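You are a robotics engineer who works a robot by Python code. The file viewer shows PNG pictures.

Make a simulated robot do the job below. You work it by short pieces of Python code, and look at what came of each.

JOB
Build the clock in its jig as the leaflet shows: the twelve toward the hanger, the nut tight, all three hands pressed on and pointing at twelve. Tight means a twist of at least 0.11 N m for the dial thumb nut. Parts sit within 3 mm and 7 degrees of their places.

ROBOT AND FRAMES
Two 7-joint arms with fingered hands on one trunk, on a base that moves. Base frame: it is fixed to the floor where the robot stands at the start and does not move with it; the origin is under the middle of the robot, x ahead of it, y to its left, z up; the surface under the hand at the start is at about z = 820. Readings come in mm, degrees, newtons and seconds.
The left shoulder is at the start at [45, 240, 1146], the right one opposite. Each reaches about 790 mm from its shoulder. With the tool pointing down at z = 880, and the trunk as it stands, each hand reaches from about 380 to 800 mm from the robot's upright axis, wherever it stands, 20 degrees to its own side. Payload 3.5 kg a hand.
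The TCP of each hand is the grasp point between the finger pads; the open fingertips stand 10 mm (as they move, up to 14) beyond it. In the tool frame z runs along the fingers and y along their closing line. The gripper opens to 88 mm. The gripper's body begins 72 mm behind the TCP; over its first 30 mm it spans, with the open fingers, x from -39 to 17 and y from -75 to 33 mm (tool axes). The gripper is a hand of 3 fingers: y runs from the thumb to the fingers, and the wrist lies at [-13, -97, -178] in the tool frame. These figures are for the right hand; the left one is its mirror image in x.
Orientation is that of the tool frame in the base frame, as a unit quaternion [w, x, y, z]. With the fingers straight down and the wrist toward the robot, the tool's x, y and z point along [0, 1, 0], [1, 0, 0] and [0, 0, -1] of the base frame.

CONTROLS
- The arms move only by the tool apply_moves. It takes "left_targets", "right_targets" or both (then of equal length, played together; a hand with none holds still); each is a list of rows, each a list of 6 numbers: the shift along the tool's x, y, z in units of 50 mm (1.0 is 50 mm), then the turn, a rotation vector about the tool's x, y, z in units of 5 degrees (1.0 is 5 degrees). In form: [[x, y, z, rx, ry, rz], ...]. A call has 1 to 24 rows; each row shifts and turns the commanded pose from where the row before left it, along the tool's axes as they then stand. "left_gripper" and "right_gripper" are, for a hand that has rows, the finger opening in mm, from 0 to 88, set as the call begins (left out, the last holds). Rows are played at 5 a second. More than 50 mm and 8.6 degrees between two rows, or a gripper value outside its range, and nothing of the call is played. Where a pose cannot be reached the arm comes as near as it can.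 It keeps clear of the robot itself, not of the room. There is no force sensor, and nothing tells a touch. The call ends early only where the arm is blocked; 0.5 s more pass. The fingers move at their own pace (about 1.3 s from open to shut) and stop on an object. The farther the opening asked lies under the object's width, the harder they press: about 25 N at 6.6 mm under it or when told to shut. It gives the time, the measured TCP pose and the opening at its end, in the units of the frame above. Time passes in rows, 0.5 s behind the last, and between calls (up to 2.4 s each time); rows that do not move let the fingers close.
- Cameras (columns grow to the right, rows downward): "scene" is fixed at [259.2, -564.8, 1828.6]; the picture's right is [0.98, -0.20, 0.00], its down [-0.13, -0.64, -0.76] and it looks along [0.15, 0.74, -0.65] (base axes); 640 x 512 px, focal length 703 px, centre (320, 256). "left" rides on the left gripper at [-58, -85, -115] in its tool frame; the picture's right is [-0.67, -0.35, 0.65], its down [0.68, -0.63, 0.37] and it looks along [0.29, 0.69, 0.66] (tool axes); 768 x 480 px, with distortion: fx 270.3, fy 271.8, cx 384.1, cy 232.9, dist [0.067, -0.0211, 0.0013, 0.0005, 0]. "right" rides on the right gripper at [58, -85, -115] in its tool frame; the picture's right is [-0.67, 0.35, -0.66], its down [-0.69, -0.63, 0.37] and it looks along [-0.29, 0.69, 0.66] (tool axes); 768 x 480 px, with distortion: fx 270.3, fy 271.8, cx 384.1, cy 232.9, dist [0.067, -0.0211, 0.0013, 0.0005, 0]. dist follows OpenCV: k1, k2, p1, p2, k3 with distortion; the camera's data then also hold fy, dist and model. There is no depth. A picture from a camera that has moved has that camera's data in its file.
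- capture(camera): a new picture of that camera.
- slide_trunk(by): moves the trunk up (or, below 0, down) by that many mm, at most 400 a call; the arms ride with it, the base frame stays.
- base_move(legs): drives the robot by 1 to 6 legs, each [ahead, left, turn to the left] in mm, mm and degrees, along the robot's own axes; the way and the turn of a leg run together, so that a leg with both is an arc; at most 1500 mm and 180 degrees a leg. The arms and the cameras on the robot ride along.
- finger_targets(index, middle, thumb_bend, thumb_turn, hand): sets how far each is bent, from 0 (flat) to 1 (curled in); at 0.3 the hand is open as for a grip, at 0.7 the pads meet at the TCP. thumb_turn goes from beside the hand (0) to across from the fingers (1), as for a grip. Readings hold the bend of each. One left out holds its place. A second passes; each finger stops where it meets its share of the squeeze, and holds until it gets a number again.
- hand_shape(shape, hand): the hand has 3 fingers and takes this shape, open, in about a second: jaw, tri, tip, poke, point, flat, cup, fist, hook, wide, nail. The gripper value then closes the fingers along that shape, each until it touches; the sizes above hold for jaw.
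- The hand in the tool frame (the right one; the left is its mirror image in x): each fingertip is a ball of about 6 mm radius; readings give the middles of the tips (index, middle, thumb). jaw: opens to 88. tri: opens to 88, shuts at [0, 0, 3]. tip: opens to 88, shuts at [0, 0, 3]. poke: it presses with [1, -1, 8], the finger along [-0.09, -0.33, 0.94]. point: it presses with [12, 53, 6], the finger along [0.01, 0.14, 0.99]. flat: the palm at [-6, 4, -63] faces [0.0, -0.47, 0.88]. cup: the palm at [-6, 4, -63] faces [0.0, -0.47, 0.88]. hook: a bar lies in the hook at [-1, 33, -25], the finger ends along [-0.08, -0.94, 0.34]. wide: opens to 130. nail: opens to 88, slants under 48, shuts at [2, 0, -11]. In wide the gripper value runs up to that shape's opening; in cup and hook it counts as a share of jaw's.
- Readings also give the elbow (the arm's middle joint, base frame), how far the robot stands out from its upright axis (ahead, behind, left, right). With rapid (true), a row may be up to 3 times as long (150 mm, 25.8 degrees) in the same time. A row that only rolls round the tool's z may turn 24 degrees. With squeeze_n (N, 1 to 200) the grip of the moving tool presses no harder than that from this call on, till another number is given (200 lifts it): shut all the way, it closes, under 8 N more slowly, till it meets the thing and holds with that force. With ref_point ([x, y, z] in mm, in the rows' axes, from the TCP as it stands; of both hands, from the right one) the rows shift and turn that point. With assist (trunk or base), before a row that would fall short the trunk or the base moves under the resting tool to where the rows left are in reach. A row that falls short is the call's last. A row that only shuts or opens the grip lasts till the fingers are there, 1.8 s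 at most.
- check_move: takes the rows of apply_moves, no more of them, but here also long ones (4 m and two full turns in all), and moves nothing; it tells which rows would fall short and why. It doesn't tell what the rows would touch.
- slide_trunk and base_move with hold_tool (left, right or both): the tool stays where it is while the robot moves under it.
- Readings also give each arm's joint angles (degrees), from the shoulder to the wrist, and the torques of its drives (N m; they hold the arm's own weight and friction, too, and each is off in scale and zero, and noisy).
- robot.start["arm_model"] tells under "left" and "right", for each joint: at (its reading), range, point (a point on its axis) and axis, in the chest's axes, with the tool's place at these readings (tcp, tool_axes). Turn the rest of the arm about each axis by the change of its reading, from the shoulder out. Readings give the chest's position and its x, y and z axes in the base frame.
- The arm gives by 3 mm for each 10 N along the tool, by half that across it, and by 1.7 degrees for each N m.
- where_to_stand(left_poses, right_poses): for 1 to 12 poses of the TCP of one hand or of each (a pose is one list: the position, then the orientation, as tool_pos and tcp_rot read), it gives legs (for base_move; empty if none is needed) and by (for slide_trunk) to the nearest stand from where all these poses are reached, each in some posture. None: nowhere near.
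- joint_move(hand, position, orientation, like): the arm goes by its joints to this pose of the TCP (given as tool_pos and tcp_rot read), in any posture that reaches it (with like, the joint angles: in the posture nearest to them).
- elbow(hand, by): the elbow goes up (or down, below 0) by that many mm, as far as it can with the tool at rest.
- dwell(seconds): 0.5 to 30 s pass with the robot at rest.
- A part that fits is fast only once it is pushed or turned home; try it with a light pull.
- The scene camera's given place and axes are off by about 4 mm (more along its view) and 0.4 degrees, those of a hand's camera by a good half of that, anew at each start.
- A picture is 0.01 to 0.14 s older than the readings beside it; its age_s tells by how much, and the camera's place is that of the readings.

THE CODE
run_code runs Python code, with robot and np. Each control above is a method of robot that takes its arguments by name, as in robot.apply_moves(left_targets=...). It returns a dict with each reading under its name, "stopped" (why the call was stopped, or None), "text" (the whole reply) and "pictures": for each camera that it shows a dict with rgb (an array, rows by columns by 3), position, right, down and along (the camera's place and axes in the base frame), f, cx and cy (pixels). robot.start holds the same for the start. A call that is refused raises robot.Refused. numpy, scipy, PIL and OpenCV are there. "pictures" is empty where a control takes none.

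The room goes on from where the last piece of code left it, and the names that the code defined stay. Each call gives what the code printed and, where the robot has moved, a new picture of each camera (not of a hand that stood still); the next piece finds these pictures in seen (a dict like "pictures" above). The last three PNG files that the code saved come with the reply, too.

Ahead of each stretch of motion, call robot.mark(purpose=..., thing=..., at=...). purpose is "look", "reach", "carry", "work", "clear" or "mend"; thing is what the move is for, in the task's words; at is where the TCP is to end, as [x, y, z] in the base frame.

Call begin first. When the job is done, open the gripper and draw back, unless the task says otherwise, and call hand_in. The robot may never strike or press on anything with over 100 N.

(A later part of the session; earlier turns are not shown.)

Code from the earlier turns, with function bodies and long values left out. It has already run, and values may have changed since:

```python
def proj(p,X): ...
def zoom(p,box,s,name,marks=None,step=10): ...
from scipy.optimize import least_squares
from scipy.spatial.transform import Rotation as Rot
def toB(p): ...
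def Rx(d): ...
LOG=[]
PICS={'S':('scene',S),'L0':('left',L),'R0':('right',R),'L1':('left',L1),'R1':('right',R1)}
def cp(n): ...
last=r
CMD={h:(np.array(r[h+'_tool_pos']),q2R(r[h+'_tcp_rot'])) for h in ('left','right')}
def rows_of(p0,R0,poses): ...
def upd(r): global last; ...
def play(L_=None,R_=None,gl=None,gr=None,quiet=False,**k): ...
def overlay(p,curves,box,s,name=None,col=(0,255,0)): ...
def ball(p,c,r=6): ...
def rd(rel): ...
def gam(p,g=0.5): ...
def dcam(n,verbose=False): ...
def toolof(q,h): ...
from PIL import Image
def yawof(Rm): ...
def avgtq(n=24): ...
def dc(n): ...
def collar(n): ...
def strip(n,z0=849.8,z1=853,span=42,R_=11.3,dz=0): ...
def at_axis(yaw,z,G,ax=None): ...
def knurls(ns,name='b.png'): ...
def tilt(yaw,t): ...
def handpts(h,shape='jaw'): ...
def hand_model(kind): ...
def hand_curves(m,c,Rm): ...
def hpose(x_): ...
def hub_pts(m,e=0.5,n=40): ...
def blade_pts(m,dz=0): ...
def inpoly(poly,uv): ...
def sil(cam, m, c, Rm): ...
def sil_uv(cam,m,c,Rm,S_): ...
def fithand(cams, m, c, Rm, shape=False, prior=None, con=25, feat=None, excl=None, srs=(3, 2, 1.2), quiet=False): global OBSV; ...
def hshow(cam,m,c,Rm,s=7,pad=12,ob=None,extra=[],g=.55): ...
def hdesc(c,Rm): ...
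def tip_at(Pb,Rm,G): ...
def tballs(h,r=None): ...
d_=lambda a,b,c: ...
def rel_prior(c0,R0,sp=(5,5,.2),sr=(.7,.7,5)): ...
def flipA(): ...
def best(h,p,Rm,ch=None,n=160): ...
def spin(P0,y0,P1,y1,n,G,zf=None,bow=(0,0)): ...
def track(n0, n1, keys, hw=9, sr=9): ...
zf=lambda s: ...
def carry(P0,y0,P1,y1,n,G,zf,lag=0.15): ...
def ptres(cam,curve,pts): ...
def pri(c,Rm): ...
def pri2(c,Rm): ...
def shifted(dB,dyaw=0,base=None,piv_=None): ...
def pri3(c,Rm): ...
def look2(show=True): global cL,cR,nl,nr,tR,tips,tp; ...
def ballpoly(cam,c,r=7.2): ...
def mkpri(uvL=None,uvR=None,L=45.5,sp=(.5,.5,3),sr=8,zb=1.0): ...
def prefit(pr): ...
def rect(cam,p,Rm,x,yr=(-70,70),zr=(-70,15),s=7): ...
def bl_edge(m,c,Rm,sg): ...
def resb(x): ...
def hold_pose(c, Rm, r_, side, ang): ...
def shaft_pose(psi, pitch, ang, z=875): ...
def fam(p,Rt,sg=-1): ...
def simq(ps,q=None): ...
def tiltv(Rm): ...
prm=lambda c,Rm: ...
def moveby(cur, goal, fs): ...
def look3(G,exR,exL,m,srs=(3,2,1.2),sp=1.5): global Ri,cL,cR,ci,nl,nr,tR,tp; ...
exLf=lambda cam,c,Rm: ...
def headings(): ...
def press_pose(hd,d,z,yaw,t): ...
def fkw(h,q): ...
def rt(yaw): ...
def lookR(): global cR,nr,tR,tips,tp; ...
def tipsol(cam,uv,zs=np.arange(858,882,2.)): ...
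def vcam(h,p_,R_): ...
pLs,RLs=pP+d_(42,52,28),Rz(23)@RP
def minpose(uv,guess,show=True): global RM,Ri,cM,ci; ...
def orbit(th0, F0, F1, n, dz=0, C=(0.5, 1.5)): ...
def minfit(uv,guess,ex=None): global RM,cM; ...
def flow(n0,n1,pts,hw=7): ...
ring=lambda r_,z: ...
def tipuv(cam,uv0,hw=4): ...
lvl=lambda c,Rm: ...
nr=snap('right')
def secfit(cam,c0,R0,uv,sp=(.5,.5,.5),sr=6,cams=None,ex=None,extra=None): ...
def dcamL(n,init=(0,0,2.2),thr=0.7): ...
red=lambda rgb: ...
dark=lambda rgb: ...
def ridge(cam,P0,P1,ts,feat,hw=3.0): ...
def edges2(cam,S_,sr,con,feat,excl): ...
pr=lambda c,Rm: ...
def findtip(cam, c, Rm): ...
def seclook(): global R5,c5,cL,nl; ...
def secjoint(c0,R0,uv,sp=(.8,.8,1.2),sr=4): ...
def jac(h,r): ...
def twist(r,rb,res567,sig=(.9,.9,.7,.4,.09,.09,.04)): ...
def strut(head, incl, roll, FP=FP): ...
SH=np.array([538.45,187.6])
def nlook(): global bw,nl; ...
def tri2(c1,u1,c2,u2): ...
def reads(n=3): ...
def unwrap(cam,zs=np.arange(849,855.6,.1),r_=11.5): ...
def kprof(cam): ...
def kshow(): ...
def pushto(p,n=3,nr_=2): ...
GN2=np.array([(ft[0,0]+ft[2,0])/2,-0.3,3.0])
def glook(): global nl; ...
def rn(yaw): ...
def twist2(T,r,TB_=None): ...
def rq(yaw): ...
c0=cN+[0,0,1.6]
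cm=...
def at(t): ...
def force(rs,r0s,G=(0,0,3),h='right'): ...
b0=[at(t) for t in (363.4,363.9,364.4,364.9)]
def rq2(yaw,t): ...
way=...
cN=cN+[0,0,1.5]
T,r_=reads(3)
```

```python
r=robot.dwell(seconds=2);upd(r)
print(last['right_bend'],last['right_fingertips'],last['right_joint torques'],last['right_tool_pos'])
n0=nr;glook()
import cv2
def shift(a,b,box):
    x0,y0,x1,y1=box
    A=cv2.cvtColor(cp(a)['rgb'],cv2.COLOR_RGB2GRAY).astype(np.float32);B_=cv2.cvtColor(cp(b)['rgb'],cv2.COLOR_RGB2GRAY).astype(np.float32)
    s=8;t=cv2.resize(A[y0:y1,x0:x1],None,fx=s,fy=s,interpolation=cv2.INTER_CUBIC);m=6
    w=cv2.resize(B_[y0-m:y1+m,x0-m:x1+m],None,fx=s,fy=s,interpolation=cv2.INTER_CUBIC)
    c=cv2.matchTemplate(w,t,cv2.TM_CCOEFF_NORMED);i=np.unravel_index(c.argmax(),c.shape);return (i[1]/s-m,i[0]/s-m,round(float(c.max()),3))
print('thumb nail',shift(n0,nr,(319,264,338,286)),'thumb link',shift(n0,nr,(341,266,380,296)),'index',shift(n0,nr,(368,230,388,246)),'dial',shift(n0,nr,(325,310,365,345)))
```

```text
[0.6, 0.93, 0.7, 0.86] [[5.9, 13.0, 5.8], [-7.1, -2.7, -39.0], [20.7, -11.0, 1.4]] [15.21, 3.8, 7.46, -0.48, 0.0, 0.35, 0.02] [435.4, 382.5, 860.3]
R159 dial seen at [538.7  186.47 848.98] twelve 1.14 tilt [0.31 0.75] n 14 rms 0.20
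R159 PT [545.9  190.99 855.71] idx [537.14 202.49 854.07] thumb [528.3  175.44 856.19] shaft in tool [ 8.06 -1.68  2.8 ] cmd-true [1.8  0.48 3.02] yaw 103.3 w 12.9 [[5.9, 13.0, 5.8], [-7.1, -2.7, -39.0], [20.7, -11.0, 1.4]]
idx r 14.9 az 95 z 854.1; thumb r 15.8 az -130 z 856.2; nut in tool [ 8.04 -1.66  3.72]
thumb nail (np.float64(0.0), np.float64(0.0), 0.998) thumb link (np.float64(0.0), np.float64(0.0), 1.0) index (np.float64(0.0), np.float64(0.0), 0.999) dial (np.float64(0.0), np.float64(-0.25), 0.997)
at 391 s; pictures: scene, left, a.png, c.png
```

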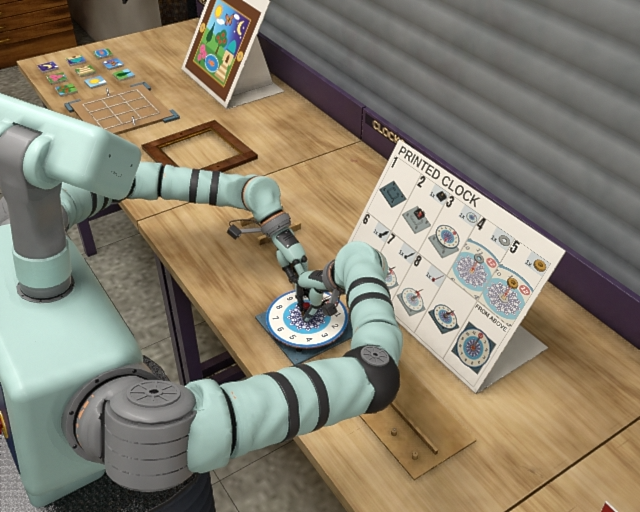

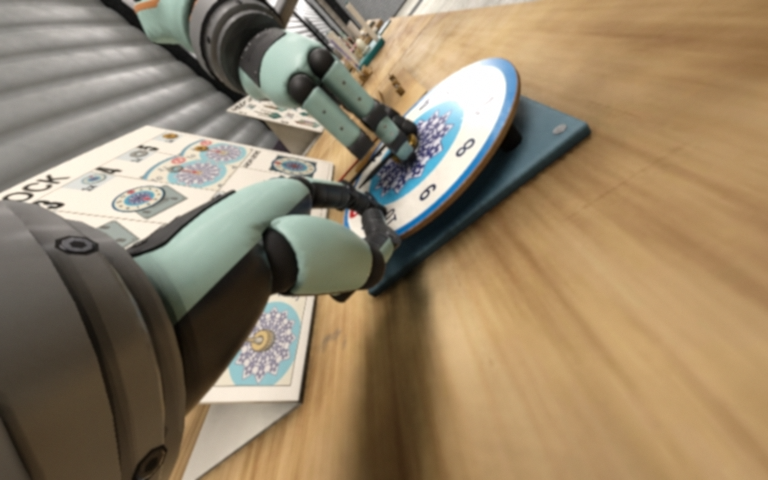

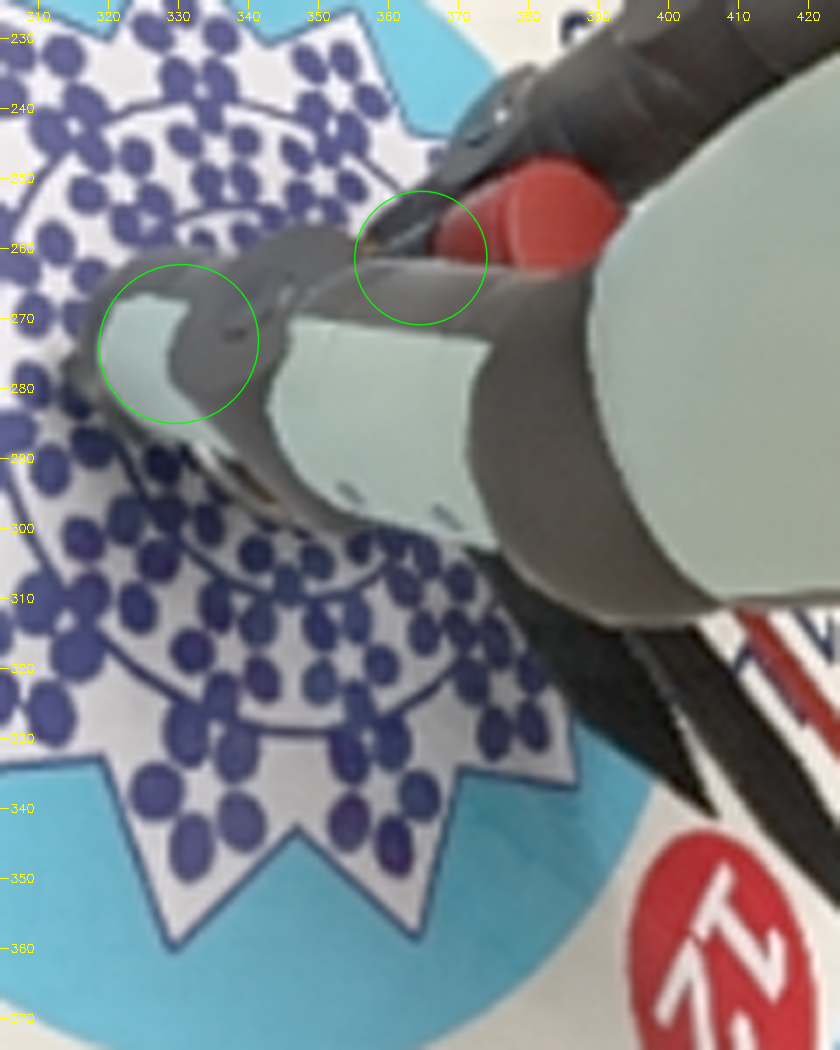

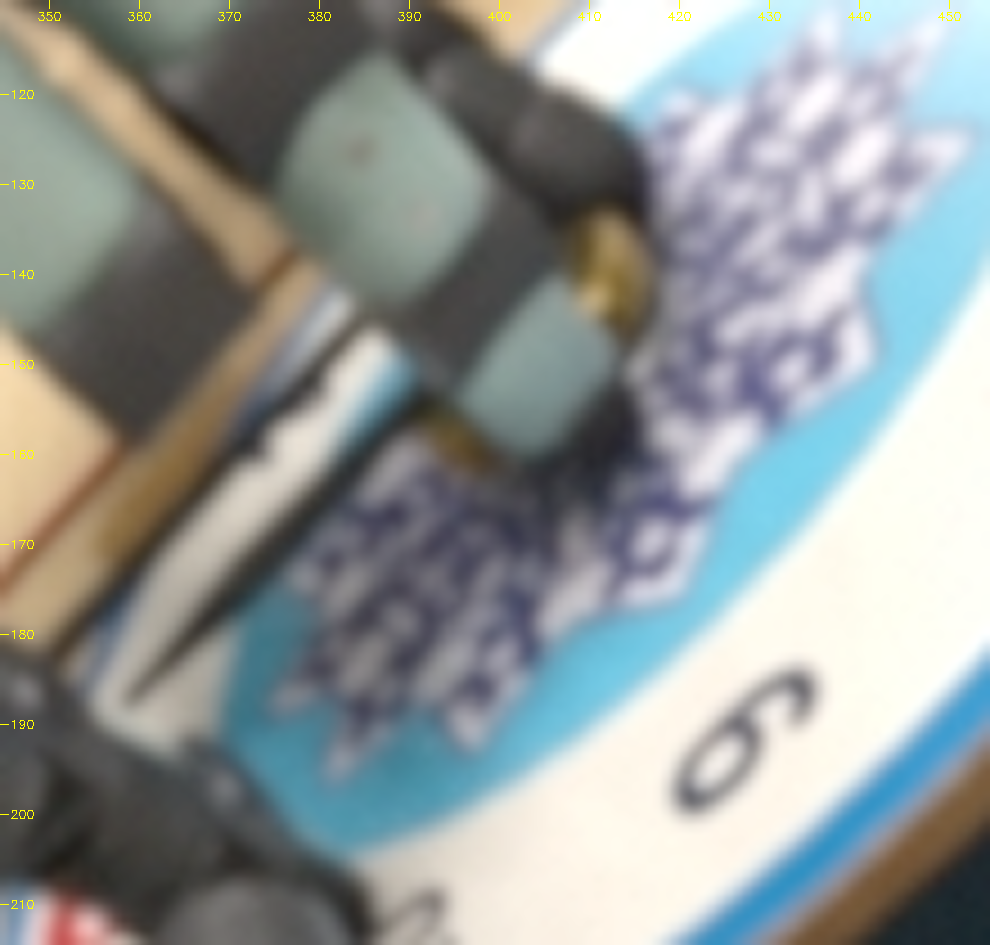

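```python
Ls=sorted([k for k in PICS if k[0]=='L' and k[1:].isdigit()],key=lambda k:int(k[1:]))[-7:]
for a,b in zip(Ls[:-1],Ls[1:]):
    print(a,b,'wrist',shift(a,b,(55,232,100,258)),'knuckle',shift(a,b,(262,225,300,290)),'tip',shift(a,b,(368,200,396,250)),'dial',shift(a,b,(420,140,480,205)),'bench',shift(a,b,(545,115,595,145)))
for r in LOG:
    if 'left_tool_pos' in r and r['t']>375: print(r['t'],r['left_fingertips'][0],r['left_bend'][0],toB(np.array(r['left_tool_pos'])).round(1),r['left_joint torques'])
print()
for r in LOG:
    if 'right_tool_pos' not in r or not 100<r['t']<210: continue
    q=r['right_tcp_rot'];Rm=Rot.from_quat([*q[1:],q[0]]).as_matrix()
    print(r['t'],r['right_shape'],'yaw %.0f'%yawof(Rm),r['right_gripper_width'],r['right_fingertips'][0],r['right_fingertips'][2],toB(np.array(r['right_tool_pos'])).round(1),r['right_joint torques'][3:])
```

```text
t64(0.125), np.float64(0.5), 0.996)
L113 L114 wrist (np.float64(0.0), np.float64(0.0), 0.998) knuckle (np.float64(0.0), np.float64(0.0), 1.0) tip (np.float64(-0.5), np.float64(-0.625), 0.987) dial (np.float64(-0.75), np.float64(-0.875), 0.999) bench (np.float64(-0.25), np.float64(-1.25), 0.996)
375.7 [-11.9, 51.3, -0.3] 0.3 [577.4 282.5 848.6] [11.86, 6.48, 5.66, 1.96, 0.34, 0.02, 0.07]
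377.7 [-12.5, 54.8, -1.1] 0.27 [577.9 282.2 837. ] [8.99, 5.16, 3.32, 1.39, -0.41, 0.0, -0.07]
378.3 [-10.5, 54.7, -0.3] 0.27 [577.7 282.  837.3] [9.11, 5.16, 2.79, 1.34, -0.55, -0.02, -0.02]
378.8 [-11.8, 54.3, -0.3] 0.27 [577.7 281.9 837.3] [8.98, 5.78, 2.68, 1.53, -0.59, -0.04, -0.05]
379.3 [-11.8, 54.3, -0.3] 0.28 [577.8 281.9 837.4] [9.04, 5.43, 2.62, 1.38, -0.68, -0.06, -0.01]
379.8 [-11.5, 53.1, -1.3] 0.29 [578.4 281.5 836.4] [9.08, 6.52, 2.85, 1.0, -0.67, 0.05, -0.05]
380.4 [-11.1, 53.1, 0.4] 0.29 [578.2 281.8 836.9] [8.74, 5.85, 2.55, 0.79, -0.78, -0.05, -0.1]
381.7 [-11.9, 52.9, 0.1] 0.29 [578.6 281.2 836.8] [8.06, 6.88, 2.54, 1.07, -0.85, -0.05, -0.1]
382.2 [-11.9, 52.9, 0.1] 0.28 [577.  281.1 837.6] [8.38, 6.17, 2.43, 0.78, -0.87, -0.15, -0.09]
382.7 [-11.9, 52.9, 0.1] 0.29 [576.9 280.9 837.4] [8.57, 6.39, 2.54, 0.73, -0.9, -0.14, -0.1]
383.7 [-11.5, 52.3, 0.6] 0.3 [577.9 281.5 837.9] [8.99, 6.45, 2.41, 0.5, -0.94, -0.05, -0.06]
384.2 [-11.5, 52.3, 0.6] 0.3 [577.9 281.6 837.9] [8.7, 6.61, 2.54, 0.43, -0.9, -0.13, -0.09]
384.7 [-11.6, 52.8, 0.1] 0.29 [578.1 281.9 838.2] [8.12, 6.31, 2.4, 0.73, -0.76, 0.02, -0.12]
385.1 [-11.1, 52.9, 0.0] 0.29 [577.9 281.8 838.2] [8.6, 6.07, 2.33, 0.98, -0.85, -0.1, -0.09]
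386.0 [-12.3, 52.4, -0.7] 0.3 [578.1 281.7 837.4] [8.93, 7.48, 2.7, 0.75, -0.92, -0.16, -0.05]
386.5 [-12.3, 51.8, -0.4] 0.29 [578.  281.8 837.7] [8.65, 7.06, 2.69, 0.43, -0.86, -0.07, -0.1]
388.1 [-11.9, 53.0, 0.2] 0.29 [577.8 282.  838. ] [8.93, 6.11, 2.63, 0.56, -0.84, -0.07, -0.07]
388.6 [-11.9, 53.0, 0.2] 0.29 [578.  281.9 837.9] [8.74, 6.57, 2.51, 0.96, -0.83, 0.01, -0.06]
389.1 [-12.4, 53.1, -0.5] 0.28 [578.1 282.3 839.1] [8.1, 6.22, 2.52, 0.81, -0.75, 0.07, -0.13]
391.1 [-11.7, 52.9, -1.0] 0.29 [579.6 281.7 837.9] [9.03, 6.63, 2.74, 1.18, -0.63, 0.08, -0.07]

102.4 nail yaw 130 17.1 [2.4, 14.1, -10.6] [3.0, -17.3, -11.2] [538.3 192.7 879.4] [2.43, 0.37, 0.13, 0.07]
104.7 nail yaw 130 17.1 [2.4, 14.1, -10.6] [2.4, -16.6, -11.3] [538.3 186.3 853.2] [2.0, 0.33, -0.1, 0.07]
105.9 nail yaw 130 17.2 [2.4, 14.1, -10.6] [2.4, -16.6, -11.3] [537.5 187.8 848.5] [2.39, 0.47, -0.06, 0.09]
109.8 nail yaw -0 17.7 [2.4, 13.9, -11.4] [2.4, -16.6, -11.3] [538.7 183.3 849.4] [2.89, -0.07, -0.36, 0.03]
113.0 nail yaw 135 33.4 [1.2, 22.9, -9.7] [1.3, -23.8, -12.1] [538.5 185.4 848.4] [1.76, 0.39, 0.05, 0.07]
114.1 nail yaw 135 20.3 [2.3, 14.6, -11.1] [2.5, -18.6, -11.9] [539.  188.1 846.5] [1.9, 0.19, -0.04, 0.1]
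116.7 nail yaw -15 15.7 [1.8, 13.3, -10.2] [0.6, -16.0, -10.4] [538.9 183.6 846.7] [2.8, -0.43, -0.49, 0.12]
119.9 nail yaw 135 32.1 [1.2, 21.9, -9.9] [0.7, -24.6, -10.7] [538.5 186.7 846.5] [1.69, 0.33, 0.06, 0.04]
121.6 nail yaw 135 16.1 [1.7, 12.9, -10.2] [2.6, -17.4, -10.9] [538.7 186.3 846.1] [1.37, 0.45, -0.06, 0.14]
124.0 nail yaw -15 15.7 [1.7, 12.9, -10.2] [1.1, -15.6, -10.9] [540.2 185.1 845.3] [2.57, -0.23, -0.2, 0.06]
127.2 nail yaw 135 33.1 [1.2, 21.8, -10.7] [1.1, -23.2, -10.1] [537.9 187.7 846.2] [1.27, 0.39, 0.1, 0.14]
128.9 nail yaw 135 16.3 [1.4, 13.0, -10.4] [2.8, -16.2, -11.8] [538.  187.3 846.3] [0.99, 0.39, -0.07, 0.07]
131.5 nail yaw -15 16.1 [1.4, 13.0, -10.4] [2.8, -16.2, -11.8] [538.3 183.1 845.9] [1.63, -0.23, -0.52, 0.08]
134.7 nail yaw 135 33.8 [0.6, 24.2, -10.9] [0.8, -23.2, -11.0] [539.  188.1 845.6] [1.06, 0.37, 0.06, 0.09]
136.4 nail yaw 135 16.9 [2.8, 12.7, -10.4] [1.5, -15.8, -11.5] [539.  188.1 844.3] [1.17, 0.58, 0.04, 0.14]
138.9 nail yaw -15 15.6 [2.8, 12.7, -10.4] [1.5, -15.8, -11.5] [540.  183.6 845.9] [1.76, -0.25, -0.53, 0.07]
142.0 nail yaw 135 33.6 [0.5, 24.2, -10.8] [1.4, -23.8, -12.2] [537.5 187.5 845. ] [1.22, 0.39, 0.01, 0.11]
143.9 nail yaw 135 16.7 [1.5, 12.5, -11.2] [1.8, -16.1, -12.0] [537.8 187.  844.9] [1.67, 0.37, 0.0, 0.13]
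146.3 nail yaw -15 16.8 [1.9, 13.5, -10.6] [1.8, -16.1, -12.0] [538.8 184.5 845.9] [1.08, -0.05, -0.3, 0.06]
149.6 nail yaw 135 32.1 [1.5, 22.3, -9.7] [0.5, -22.2, -11.8] [537.8 188.2 844.3] [0.79, 0.05, -0.3, 0.12]
151.6 nail yaw 135 16.6 [3.1, 13.0, -9.3] [1.6, -15.6, -10.9] [538.  187.6 843.5] [1.33, 0.51, -0.01, 0.06]
154.2 nail yaw -15 16.4 [2.2, 14.9, -9.6] [0.6, -16.3, -12.0] [539.2 183.4 844.6] [1.06, -0.2, -0.46, 0.07]
158.7 nail yaw 135 33.7 [1.7, 22.6, -11.2] [0.3, -22.9, -10.9] [537.8 187.6 847.4] [0.81, 0.33, 0.08, 0.07]
160.1 nail yaw 135 33.7 [1.7, 22.6, -11.2] [0.3, -22.9, -10.9] [537.7 187.8 847.5] [0.92, 0.41, -0.01, 0.08]
160.8 nail yaw 135 33.7 [1.7, 22.6, -11.2] [0.3, -22.9, -10.9] [538.3 187.9 847.3] [1.25, 0.39, 0.05, 0.09]
162.6 nail yaw 135 33.7 [1.7, 22.6, -11.2] [0.3, -22.9, -10.9] [538.2 187.9 847.2] [0.82, 0.45, 0.05, 0.07]
165.1 nail yaw 135 16.6 [2.5, 13.4, -10.5] [2.3, -15.6, -11.5] [539.2 188.8 845.5] [0.65, 0.52, 0.01, 0.09]
169.3 nail yaw -15 16.3 [2.5, 13.4, -10.5] [2.3, -15.6, -11.5] [538.5 181.4 845.1] [0.07, -0.43, -0.64, 0.06]
171.7 nail yaw 135 32.6 [0.5, 22.6, -9.7] [1.2, -22.9, -10.9] [540.  188.  846.9] [0.34, 0.4, 0.01, 0.11]
172.7 nail yaw 135 20.0 [2.0, 16.0, -10.6] [2.0, -16.2, -11.0] [538.8 187.4 844.1] [0.3, 0.43, -0.05, 0.03]
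175.1 nail yaw -15 16.4 [1.6, 14.6, -10.4] [1.9, -16.2, -11.7] [538.8 182.5 845.4] [-0.35, -0.29, -0.68, 0.1]
177.4 nail yaw 135 32.8 [0.9, 22.2, -10.1] [1.2, -23.8, -11.0] [537.9 186.8 847.1] [0.64, 0.4, 0.03, 0.05]
178.4 nail yaw 135 19.9 [2.2, 14.0, -10.5] [1.4, -19.4, -10.6] [537.  187.3 845.7] [0.2, 0.25, 0.02, 0.04]
181.2 nail yaw -15 15.3 [2.2, 13.3, -10.0] [1.2, -15.7, -11.2] [538.1 182.6 845. ] [-0.47, -0.58, -0.09, 0.14]
182.7 nail yaw 45 32.4 [0.8, 23.5, -9.7] [0.3, -22.5, -11.2] [539.3 183.8 845.7] [0.07, -0.04, -0.05, 0.05]
184.2 nail yaw 45 17.0 [2.3, 12.8, -9.3] [-0.3, -16.3, -11.7] [541.6 184.  845.1] [1.01, 0.24, 0.1, 0.13]
185.4 nail yaw 15 13.6 [1.7, 10.7, -10.7] [-2.2, -14.8, -11.5] [541.6 180.4 844.7] [1.71, 0.07, 0.81, 0.23]
187.4 nail yaw 35 33.3 [1.0, 23.0, -10.4] [0.4, -23.4, -11.7] [541.3 183.  845.9] [-0.09, -0.07, 0.0, 0.04]
188.1 nail yaw 35 33.3 [1.0, 23.0, -10.4] [0.4, -23.4, -11.7] [539.  186.4 843.4] [0.09, -0.22, -0.1, 0.09]
190.0 nail yaw 35 11.1 [3.2, 10.6, -10.8] [0.8, -13.1, -11.6] [538.6 186.1 843.9] [-0.01, -0.2, 0.0, 0.04]
191.2 nail yaw 19 5.4 [2.6, 6.0, -11.5] [1.4, -11.1, -12.3] [540.  186.  849.3] [-0.33, 0.46, -0.19, 0.0]
192.9 nail yaw 35 36.3 [1.1, 22.6, -10.9] [1.5, -22.8, -10.5] [540.  184.9 842.5] [0.57, 0.28, -0.24, 0.02]
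194.2 nail yaw 35 18.2 [5.7, 13.4, -10.8] [1.8, -15.3, -11.6] [540.3 183.6 842.1] [0.79, 0.38, 0.45, 0.04]
195.3 nail yaw 25 17.7 [5.7, 13.4, -10.8] [-0.7, -14.8, -13.0] [539.  183.7 843.3] [0.77, 0.22, 0.33, 0.13]
196.2 nail yaw 13 17.1 [8.5, 14.2, -10.9] [0.9, -14.3, -11.9] [539.  182.8 841.8] [0.05, -0.1, 0.25, 0.21]
197.4 nail yaw 1 16.0 [3.7, 14.2, -9.4] [1.8, -15.3, -12.1] [536.8 186.  843.8] [-1.47, 0.32, -0.8, -0.02]
199.3 nail yaw 40 32.7 [1.0, 23.1, -10.0] [0.9, -22.9, -10.2] [538.1 183.4 894.2] [-0.31, -0.1, -0.04, 0.13]
200.2 tri yaw 40 78.7 [7.5, 49.0, 2.1] [1.3, -49.8, 1.7] [538.  183.2 894. ] [-0.13, -0.15, -0.09, 0.08]
201.7 tri yaw 80 36.0 [7.2, 24.6, 3.1] [0.3, -23.4, 3.2] [537.5 183.4 867.6] [0.3, 0.1, 0.16, 0.08]
202.5 tri yaw 80 37.2 [7.2, 24.6, 3.1] [0.6, -24.8, 1.8] [537.6 185.5 858.9] [-0.34, 0.05, -0.07, 0.04]
204.4 tri yaw 80 14.3 [8.5, 14.0, 3.7] [0.1, -14.4, 2.2] [538.8 185.4 857.6] [0.34, 0.18, -0.57, 0.05]
205.9 tri yaw 0 12.9 [8.1, 9.6, 2.0] [-6.5, -8.5, -0.4] [537.9 183.3 861.7] [-0.83, 1.43, 0.31, -0.09]
206.7 tri yaw -0 32.8 [9.0, 24.3, 2.7] [0.5, -25.7, 3.4] [537.4 183.7 865.5] [-0.02, -0.16, -0.39, 0.11]
208.0 tri yaw -0 35.8 [9.0, 24.3, 2.7] [0.0, -25.4, 2.9] [537.5 183.7 865.7] [0.29, -0.24, -0.3, 0.04]
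at 391 s; pictures: none, as the robot has not moved
```

```python
print(Ls)
a=zoom(gam(cp(Ls[-1]),0.7),(270,20,450,200),5,None);b=zoom(gam(cp(Ls[0]),0.7),(270,20,450,200),5,None)
Image.fromarray(np.hstack([b,a])).save('a.png')
Image.fromarray(zoom(gam(seen['scene'],0.8),(255,225,375,345),8,None)).save('b.png')
Image.fromarray(zoom(gam(cp(nr),0.7),(340,160,540,330),5,None)).save('c.png')
```

```text
['L108', 'L109', 'L110', 'L111', 'L112', 'L113', 'L114']
at 391 s; pictures: a.png, b.png, c.png
```

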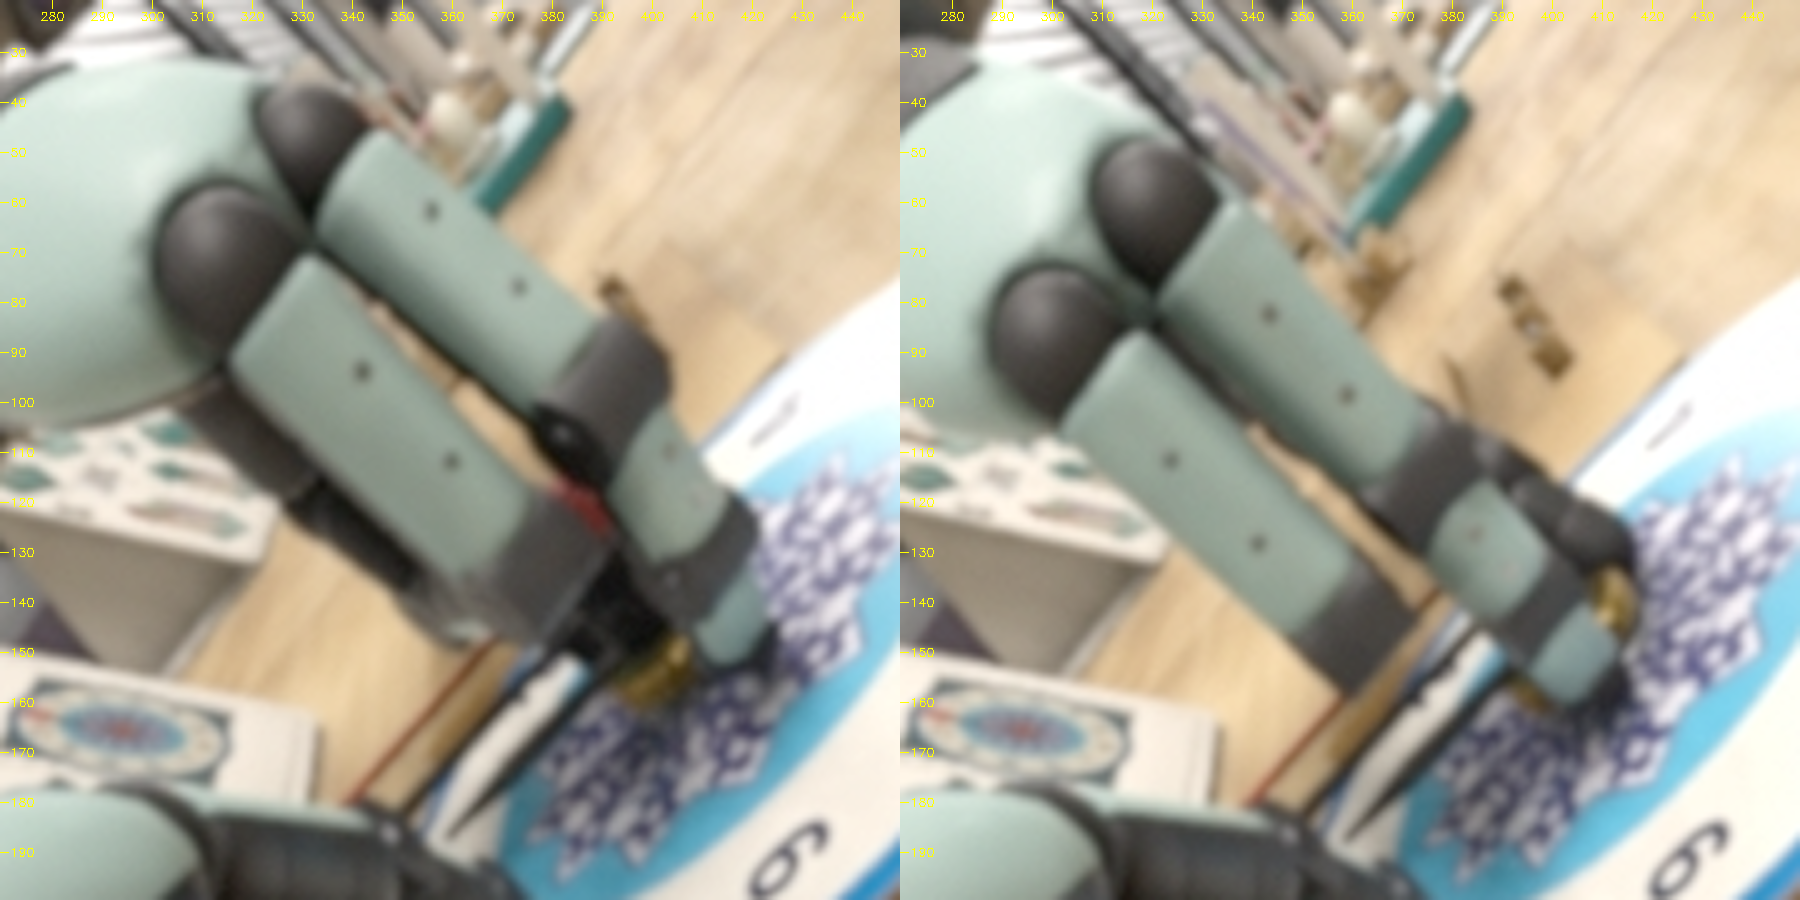

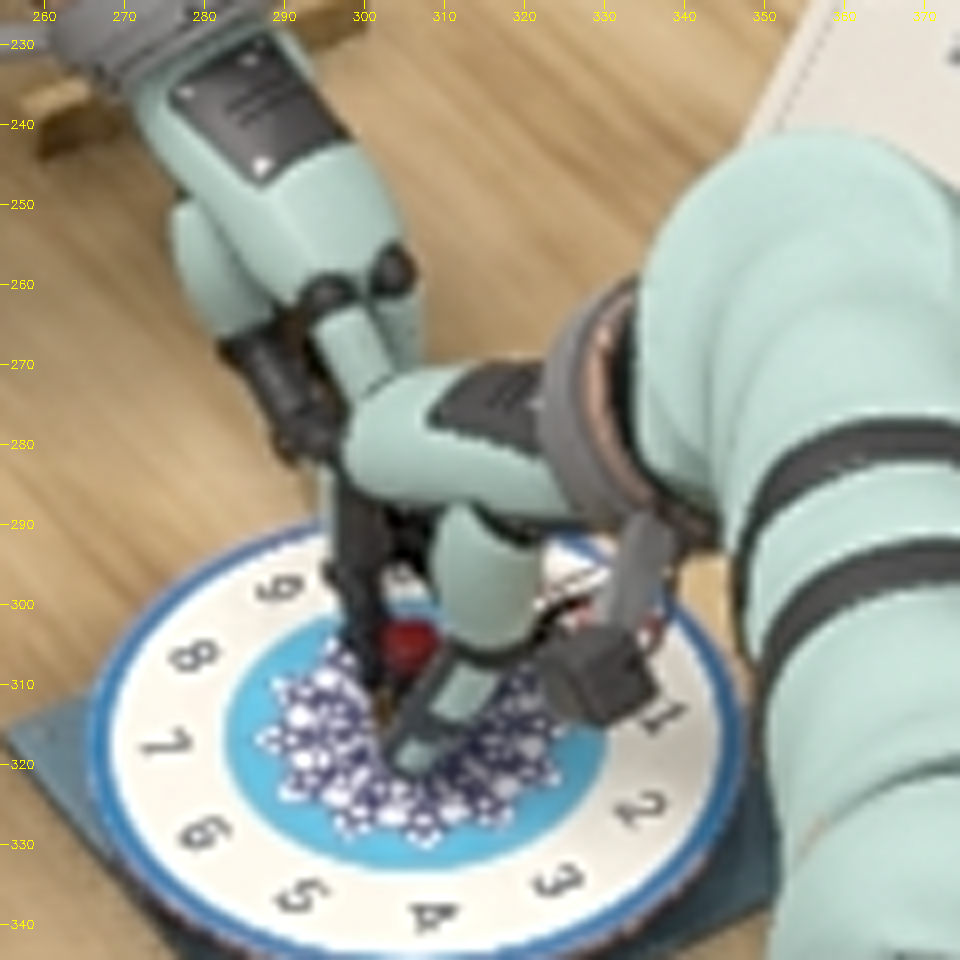

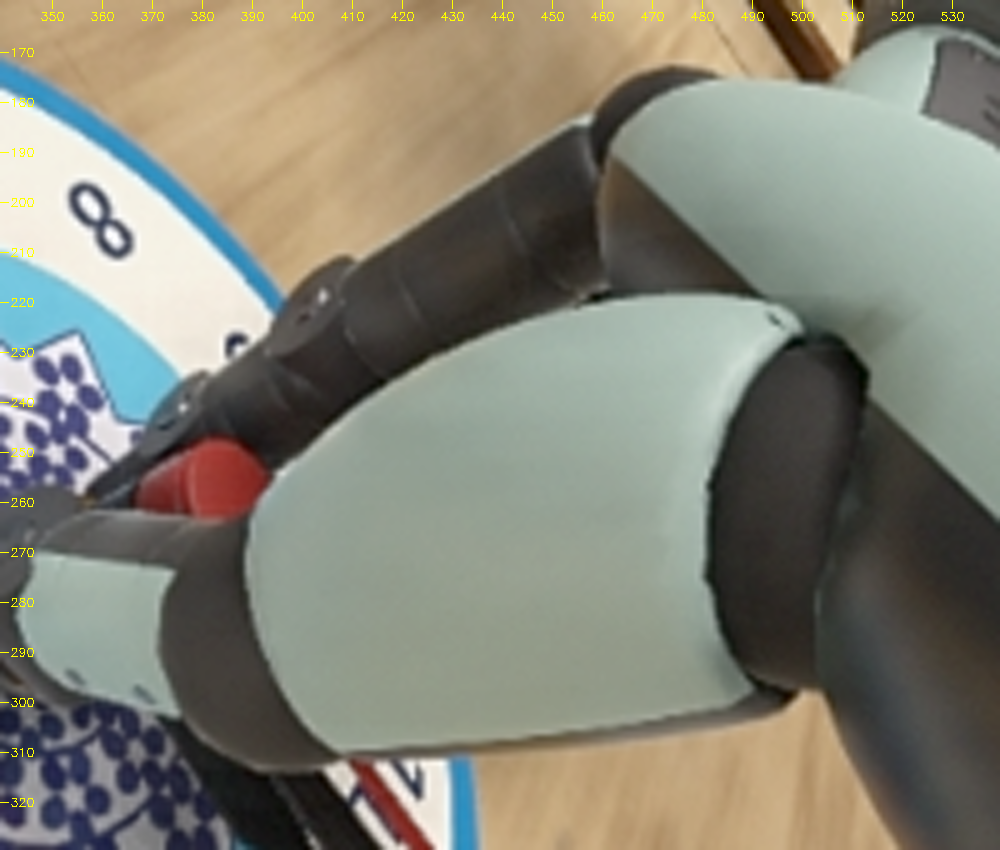

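```python
cA=dcamL('L108');cB=dcamL('L114')
TA=toolof(dcam('R154'),'right');TBt=toolof(dcam('R159'),'right')
def tri_tool(uvA,uvB):
    def res(x): return np.r_[proj(cA,(TA[0]+TA[1]@x)[None])[0]-uvA,proj(cB,(TBt[0]+TBt[1]@x)[None])[0]-uvB]
    s=least_squares(res,[-9,20,-20.]);return s.x.round(1),s.fun.round(1)
for nm,a,b in (('mid PIP corner -x',(377.5,147.5),(360,159)),('mid PIP corner +x',(391,128),(373.5,142)),('mid screw1',(342,94),(323.6,111.5)),('mid screw2',(360,112),(341.2,128.3)),('mid MCP',(313,71),(300,86)),('idx MCP',(331,47),(320,60))):
    print(nm,tri_tool(np.array(a),np.array(b)))
def cur(T_,pts): return [T_[0]+T_[1]@np.array(p,float) for p in pts]
ims=[]
for c,T_ in ((cA,TA),(cB,TBt)):
    cs=[ball(c,T_[0]+T_[1]@np.array((-7.1,-2.7,-39.)),6)]
    for z in (-10,-20,-30): cs.append(cur(T_,[(-17,-10,z),(-17,30,z),(-1,30,z),(-1,-10,z),(-17,-10,z)]))
    ims.append(overlay(gam(c,.7),cs,(310,80,430,180),7))
Image.fromarray(np.hstack(ims)).save('a.png')
```

```text
L108 dial at [539.71 185.74 849.36] [-0.58 -0.2   0.5 ] n 5 rms 0.27
L114 dial at [539.03 186.32 848.39] [-0.19 -0.23  1.01] n 5 rms 0.24
R154 dial seen at [538.92 186.23 849.1 ] twelve 0.65 tilt [0.35 0.78] n 11 rms 0.29
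R159 dial seen at [538.7  186.47 848.98] twelve 1.14 tilt [0.31 0.75] n 14 rms 0.20
mid PIP corner -x (array([-17.1,  29.7, -20.2]), array([ 0.2,  0.2, -0.1, -0.2]))
mid PIP corner +x (array([ -4.3,  33.7, -20.8]), array([ 0.1,  0.1, -0.1, -0.2]))
mid screw1 (array([-10.5,  34.4, -52.3]), array([ 0.7,  0.8, -0.8, -0.8]))
mid screw2 (array([-10.9,  34.6, -40. ]), array([ 0.6,  0.6, -0.6, -0.6]))
mid MCP (array([ -8.9,  26.9, -69.2]), array([ 1. ,  1. , -1.1, -1. ]))
idx MCP (array([  8.1,  26.5, -68.6]), array([ 1.3,  1.4, -1.4, -1.3]))
at 391 s; pictures: a.png
```

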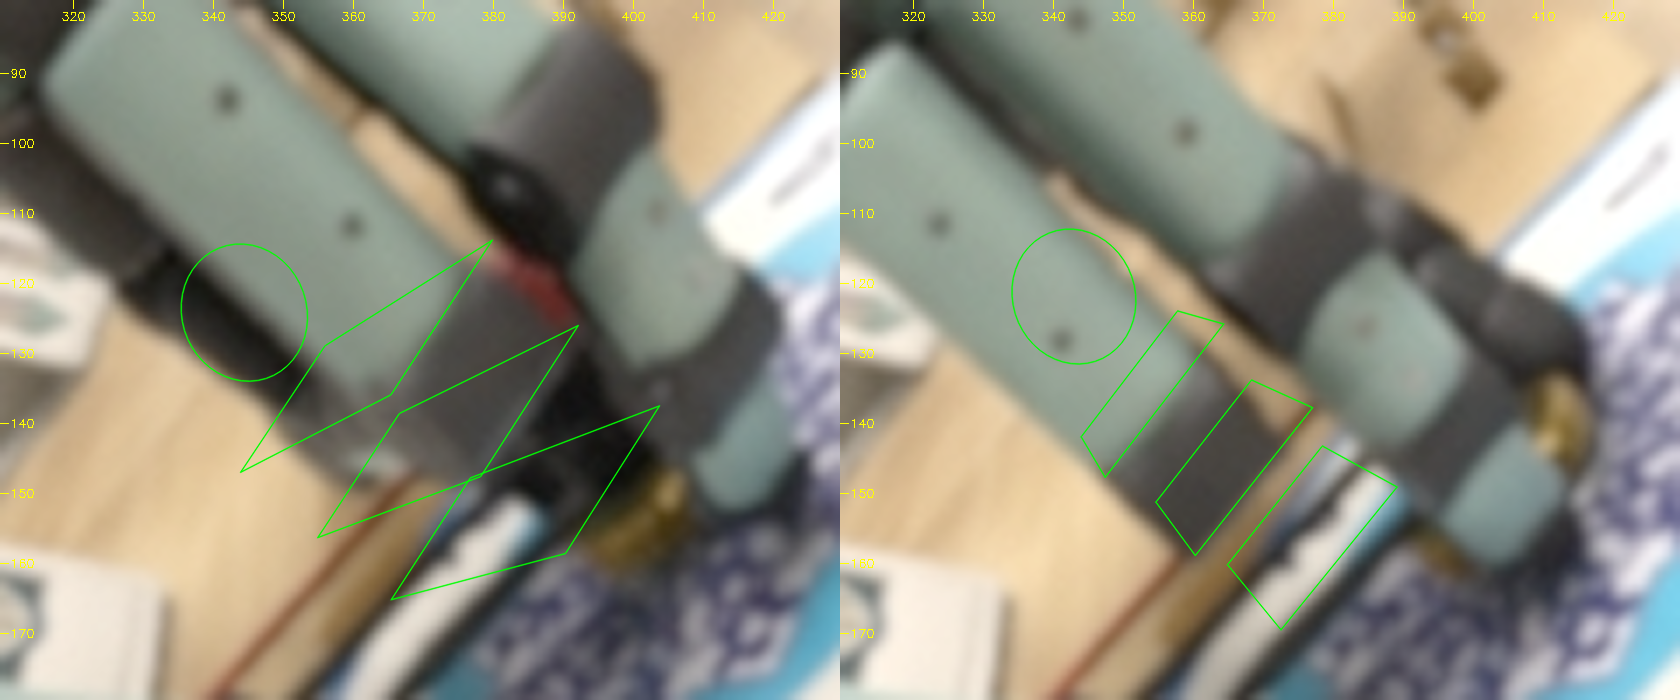

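```python
import linecache,re
ks=sorted([k for k in linecache.cache if re.fullmatch(r'code\d+',k)],key=lambda k:int(k[4:]))
def forceH(rs,r0s,G,h):
    Rm,Jv,Jw,pp=jac(h,rs[-1]);off_=Rm@np.array(G)/1000;Jv=Jv+np.cross(Jw,off_)
    dt=np.mean([r[h+'_joint torques'] for r in rs],0)-np.mean([r[h+'_joint torques'] for r in r0s],0)
    sig=np.array((.8,.8,.6,.4,.15,.15,.04));A_=Jv/sig[:,None];x_=np.linalg.lstsq(A_,dt/sig,rcond=None)[0]
    return toB(x_).round(1),(dt-Jv@x_).round(2),np.sqrt(np.diag(np.linalg.inv(A_.T@A_))).round(1)
b=[at(t) for t in (373.9,374.8,375.7)]
for ts in ((377.7,378.3,378.8),(379.3,379.8,380.4),(381.7,382.2,382.7),(383.7,384.2,384.7),(385.1,386.0,386.5),(388.1,388.6,389.1),(391.1,)):
    rs=[at(t) for t in ts];q=rs[-1]['left_tcp_rot'];Rm=Rot.from_quat([*q[1:],q[0]]).as_matrix()
    print(ts,forceH(rs,b,(-12,53,5),'left'),np.mean([toB(np.array(r['left_tool_pos'])+Rm@r['left_fingertips'][0]) for r in rs],0).round(1))
print([toB(RLs[:,k]).round(2) for k in range(3)])
# left fingertip against the dial in the left camera over time
for a in Ls[1:]:
    print(a,'tip',np.round(shift(Ls[0],a,(378,215,398,252)),2),'dial near tip',np.round(shift(Ls[0],a,(415,180,450,212)),2))
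Image.fromarray(np.hstack([zoom(gam(cp(n),.8),(340,170,430,270),8,None) for n in (Ls[0],Ls[-1])])).save('a.png')
```

```text
(377.7, 378.3, 378.8) (array([-0.1, -1.9, -6.9]), array([-0.09,  0.03, -0.02, -0.01,  0.01, -0.  ,  0.  ]), array([0.9, 1. , 1. ])) [573.2 228.3 851.6]
(379.3, 379.8, 380.4) (array([-0.1, -0.8, -7.2]), array([ 0.12,  0.06, -0.14, -0.02, -0.02,  0.02,  0.02]), array([0.9, 1. , 1. ])) [573.7 229.1 851. ]
(381.7, 382.2, 382.7) (array([ 0. , -0.1, -7.9]), array([-0.13,  0.25, -0.05,  0.12,  0.02, -0.03, -0.01]), array([0.9, 1. , 1. ])) [572.5 228.9 850.8]
(383.7, 384.2, 384.7) (array([-0.1,  0.4, -7.6]), array([ 0.11, -0.03, -0.19, -0.11,  0.03,  0.01,  0.  ]), array([0.9, 1. , 1. ])) [573.3 229.7 850.9]
(385.1, 386.0, 386.5) (array([ 0.1,  0.5, -7.4]), array([ 0.09,  0.3 , -0.21,  0.1 , -0.  , -0.02,  0.01]), array([0.9, 1. , 1. ])) [573.  230.1 851.6]
(388.1, 388.6, 389.1) (array([-0.3,  0.1, -7.4]), array([ 0.05, -0.02, -0.1 , -0.06,  0.02,  0.  ,  0.  ]), array([0.9, 1. , 1. ])) [572.8 229.7 852. ]
(391.1,) (array([-0.8,  0.2, -6.3]), array([ 0.12,  0.31, -0.24,  0.1 ,  0.01, -0.02,  0.  ]), array([0.9, 1. , 1. ])) [574.9 229.7 852.3]
[array([0.99, 0.14, 0.  ]), array([ 0.14, -0.96,  0.24]), array([ 0.03, -0.24, -0.97])]
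L109 tip [0. 0. 1.] dial near tip [0. 0. 1.]
L110 tip [0.38 0.5  0.98] dial near tip [0.75 0.88 1.  ]
L111 tip [0.75 1.   0.96] dial near tip [1.12 1.5  1.  ]
L112 tip [0.25 0.38 0.99] dial near tip [0.5  0.75 1.  ]
L113 tip [0.62 0.62 0.98] dial near tip [0.75 0.88 1.  ]
L114 tip [0.   0.12 1.  ] dial near tip [0.12 0.   1.  ]
at 391 s; pictures: a.png
```

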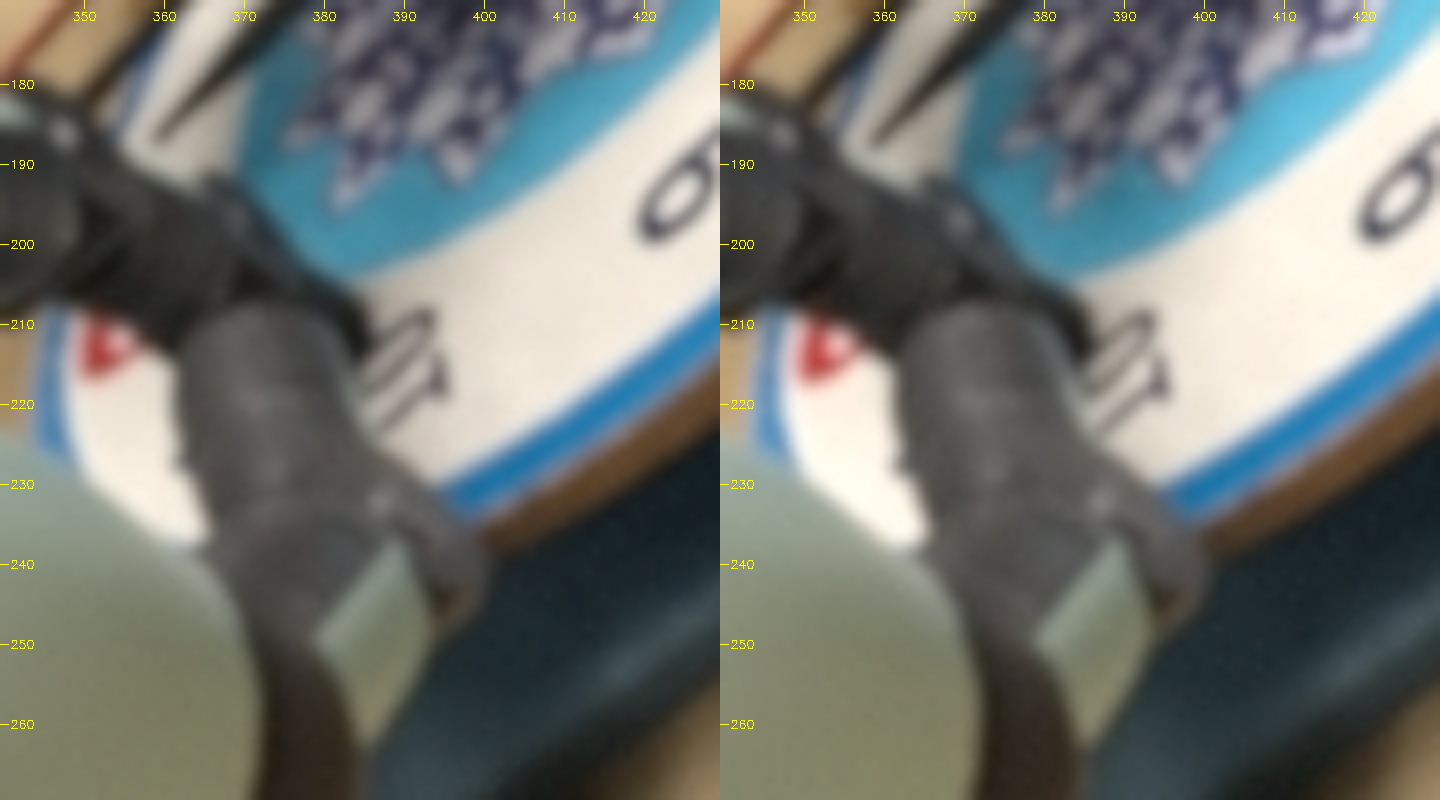

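```python
GN3=np.array([9.0,-0.3,3.0])
offC=np.array([0.6,1.4,3.5])   # cmd - true, unloaded
def npose(yaw,z,t=3.0,off=None): return tip_at(np.array([SH[0],SH[1],z])+(offC if off is None else off),rq2(yaw,t),GN3)
back=[npose(y,z,t) for y,z,t in ((106,855.6,4.2),(112,855.8,3.8),(120,855.8,3.3),(128,855.4,3),(133,854.6,3),(135,854.0,3))]
print(robot.check_move(right_targets=rows_of(*CMD['right'],back+[npose(y,853.3) for y in np.arange(127,69,-8.125)]))['text'])
robot.mark(purpose='mend',thing='dial thumb nut',at=[float(x) for x in back[-1][0]])
r=robot.finger_targets(index=0.56,thumb_bend=0.56,thumb_turn=0.92,hand='right');upd(r)
print(r['right_bend'],r['right_fingertips'],r['right_joint torques'],toB(np.array(r['right_tool_pos'])))
glook()
```

```text
every row is in reach
right fingertips at the last pose, as now bent (base frame): [[430.0, 391.0, 853.0], [444.0, 373.0, 898.0], [416.0, 366.0, 855.0]]
[0.57, 0.93, 0.61, 0.98] [[5.4, 19.0, 3.9], [-7.1, -2.7, -39.0], [3.7, -18.8, 2.9]] [13.99, 1.69, 7.06, 0.13, 0.36, 0.0, 0.02] [548.67 189.22 860.6 ]
R160 dial seen at [539.1  186.42 848.78] twelve 1.20 tilt [0.35 0.51] n 14 rms 0.20
R160 PT [546.74 190.66 856.59] idx [537.13 207.93 857.26] thumb [547.44 171.58 855.08] shaft in tool [ 8.79 -1.17  2.85] cmd-true [0.97 0.79 2.13] yaw 103.3 w 23.0 [[5.4, 19.0, 3.9], [-7.1, -2.7, -39.0], [3.7, -18.8, 2.9]]
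idx r 20.4 az 94 z 857.3; thumb r 18.4 az -61 z 855.1; nut in tool [ 8.78 -1.23  4.64]
at 392 s; pictures: scene, right, a.png, c.png
```

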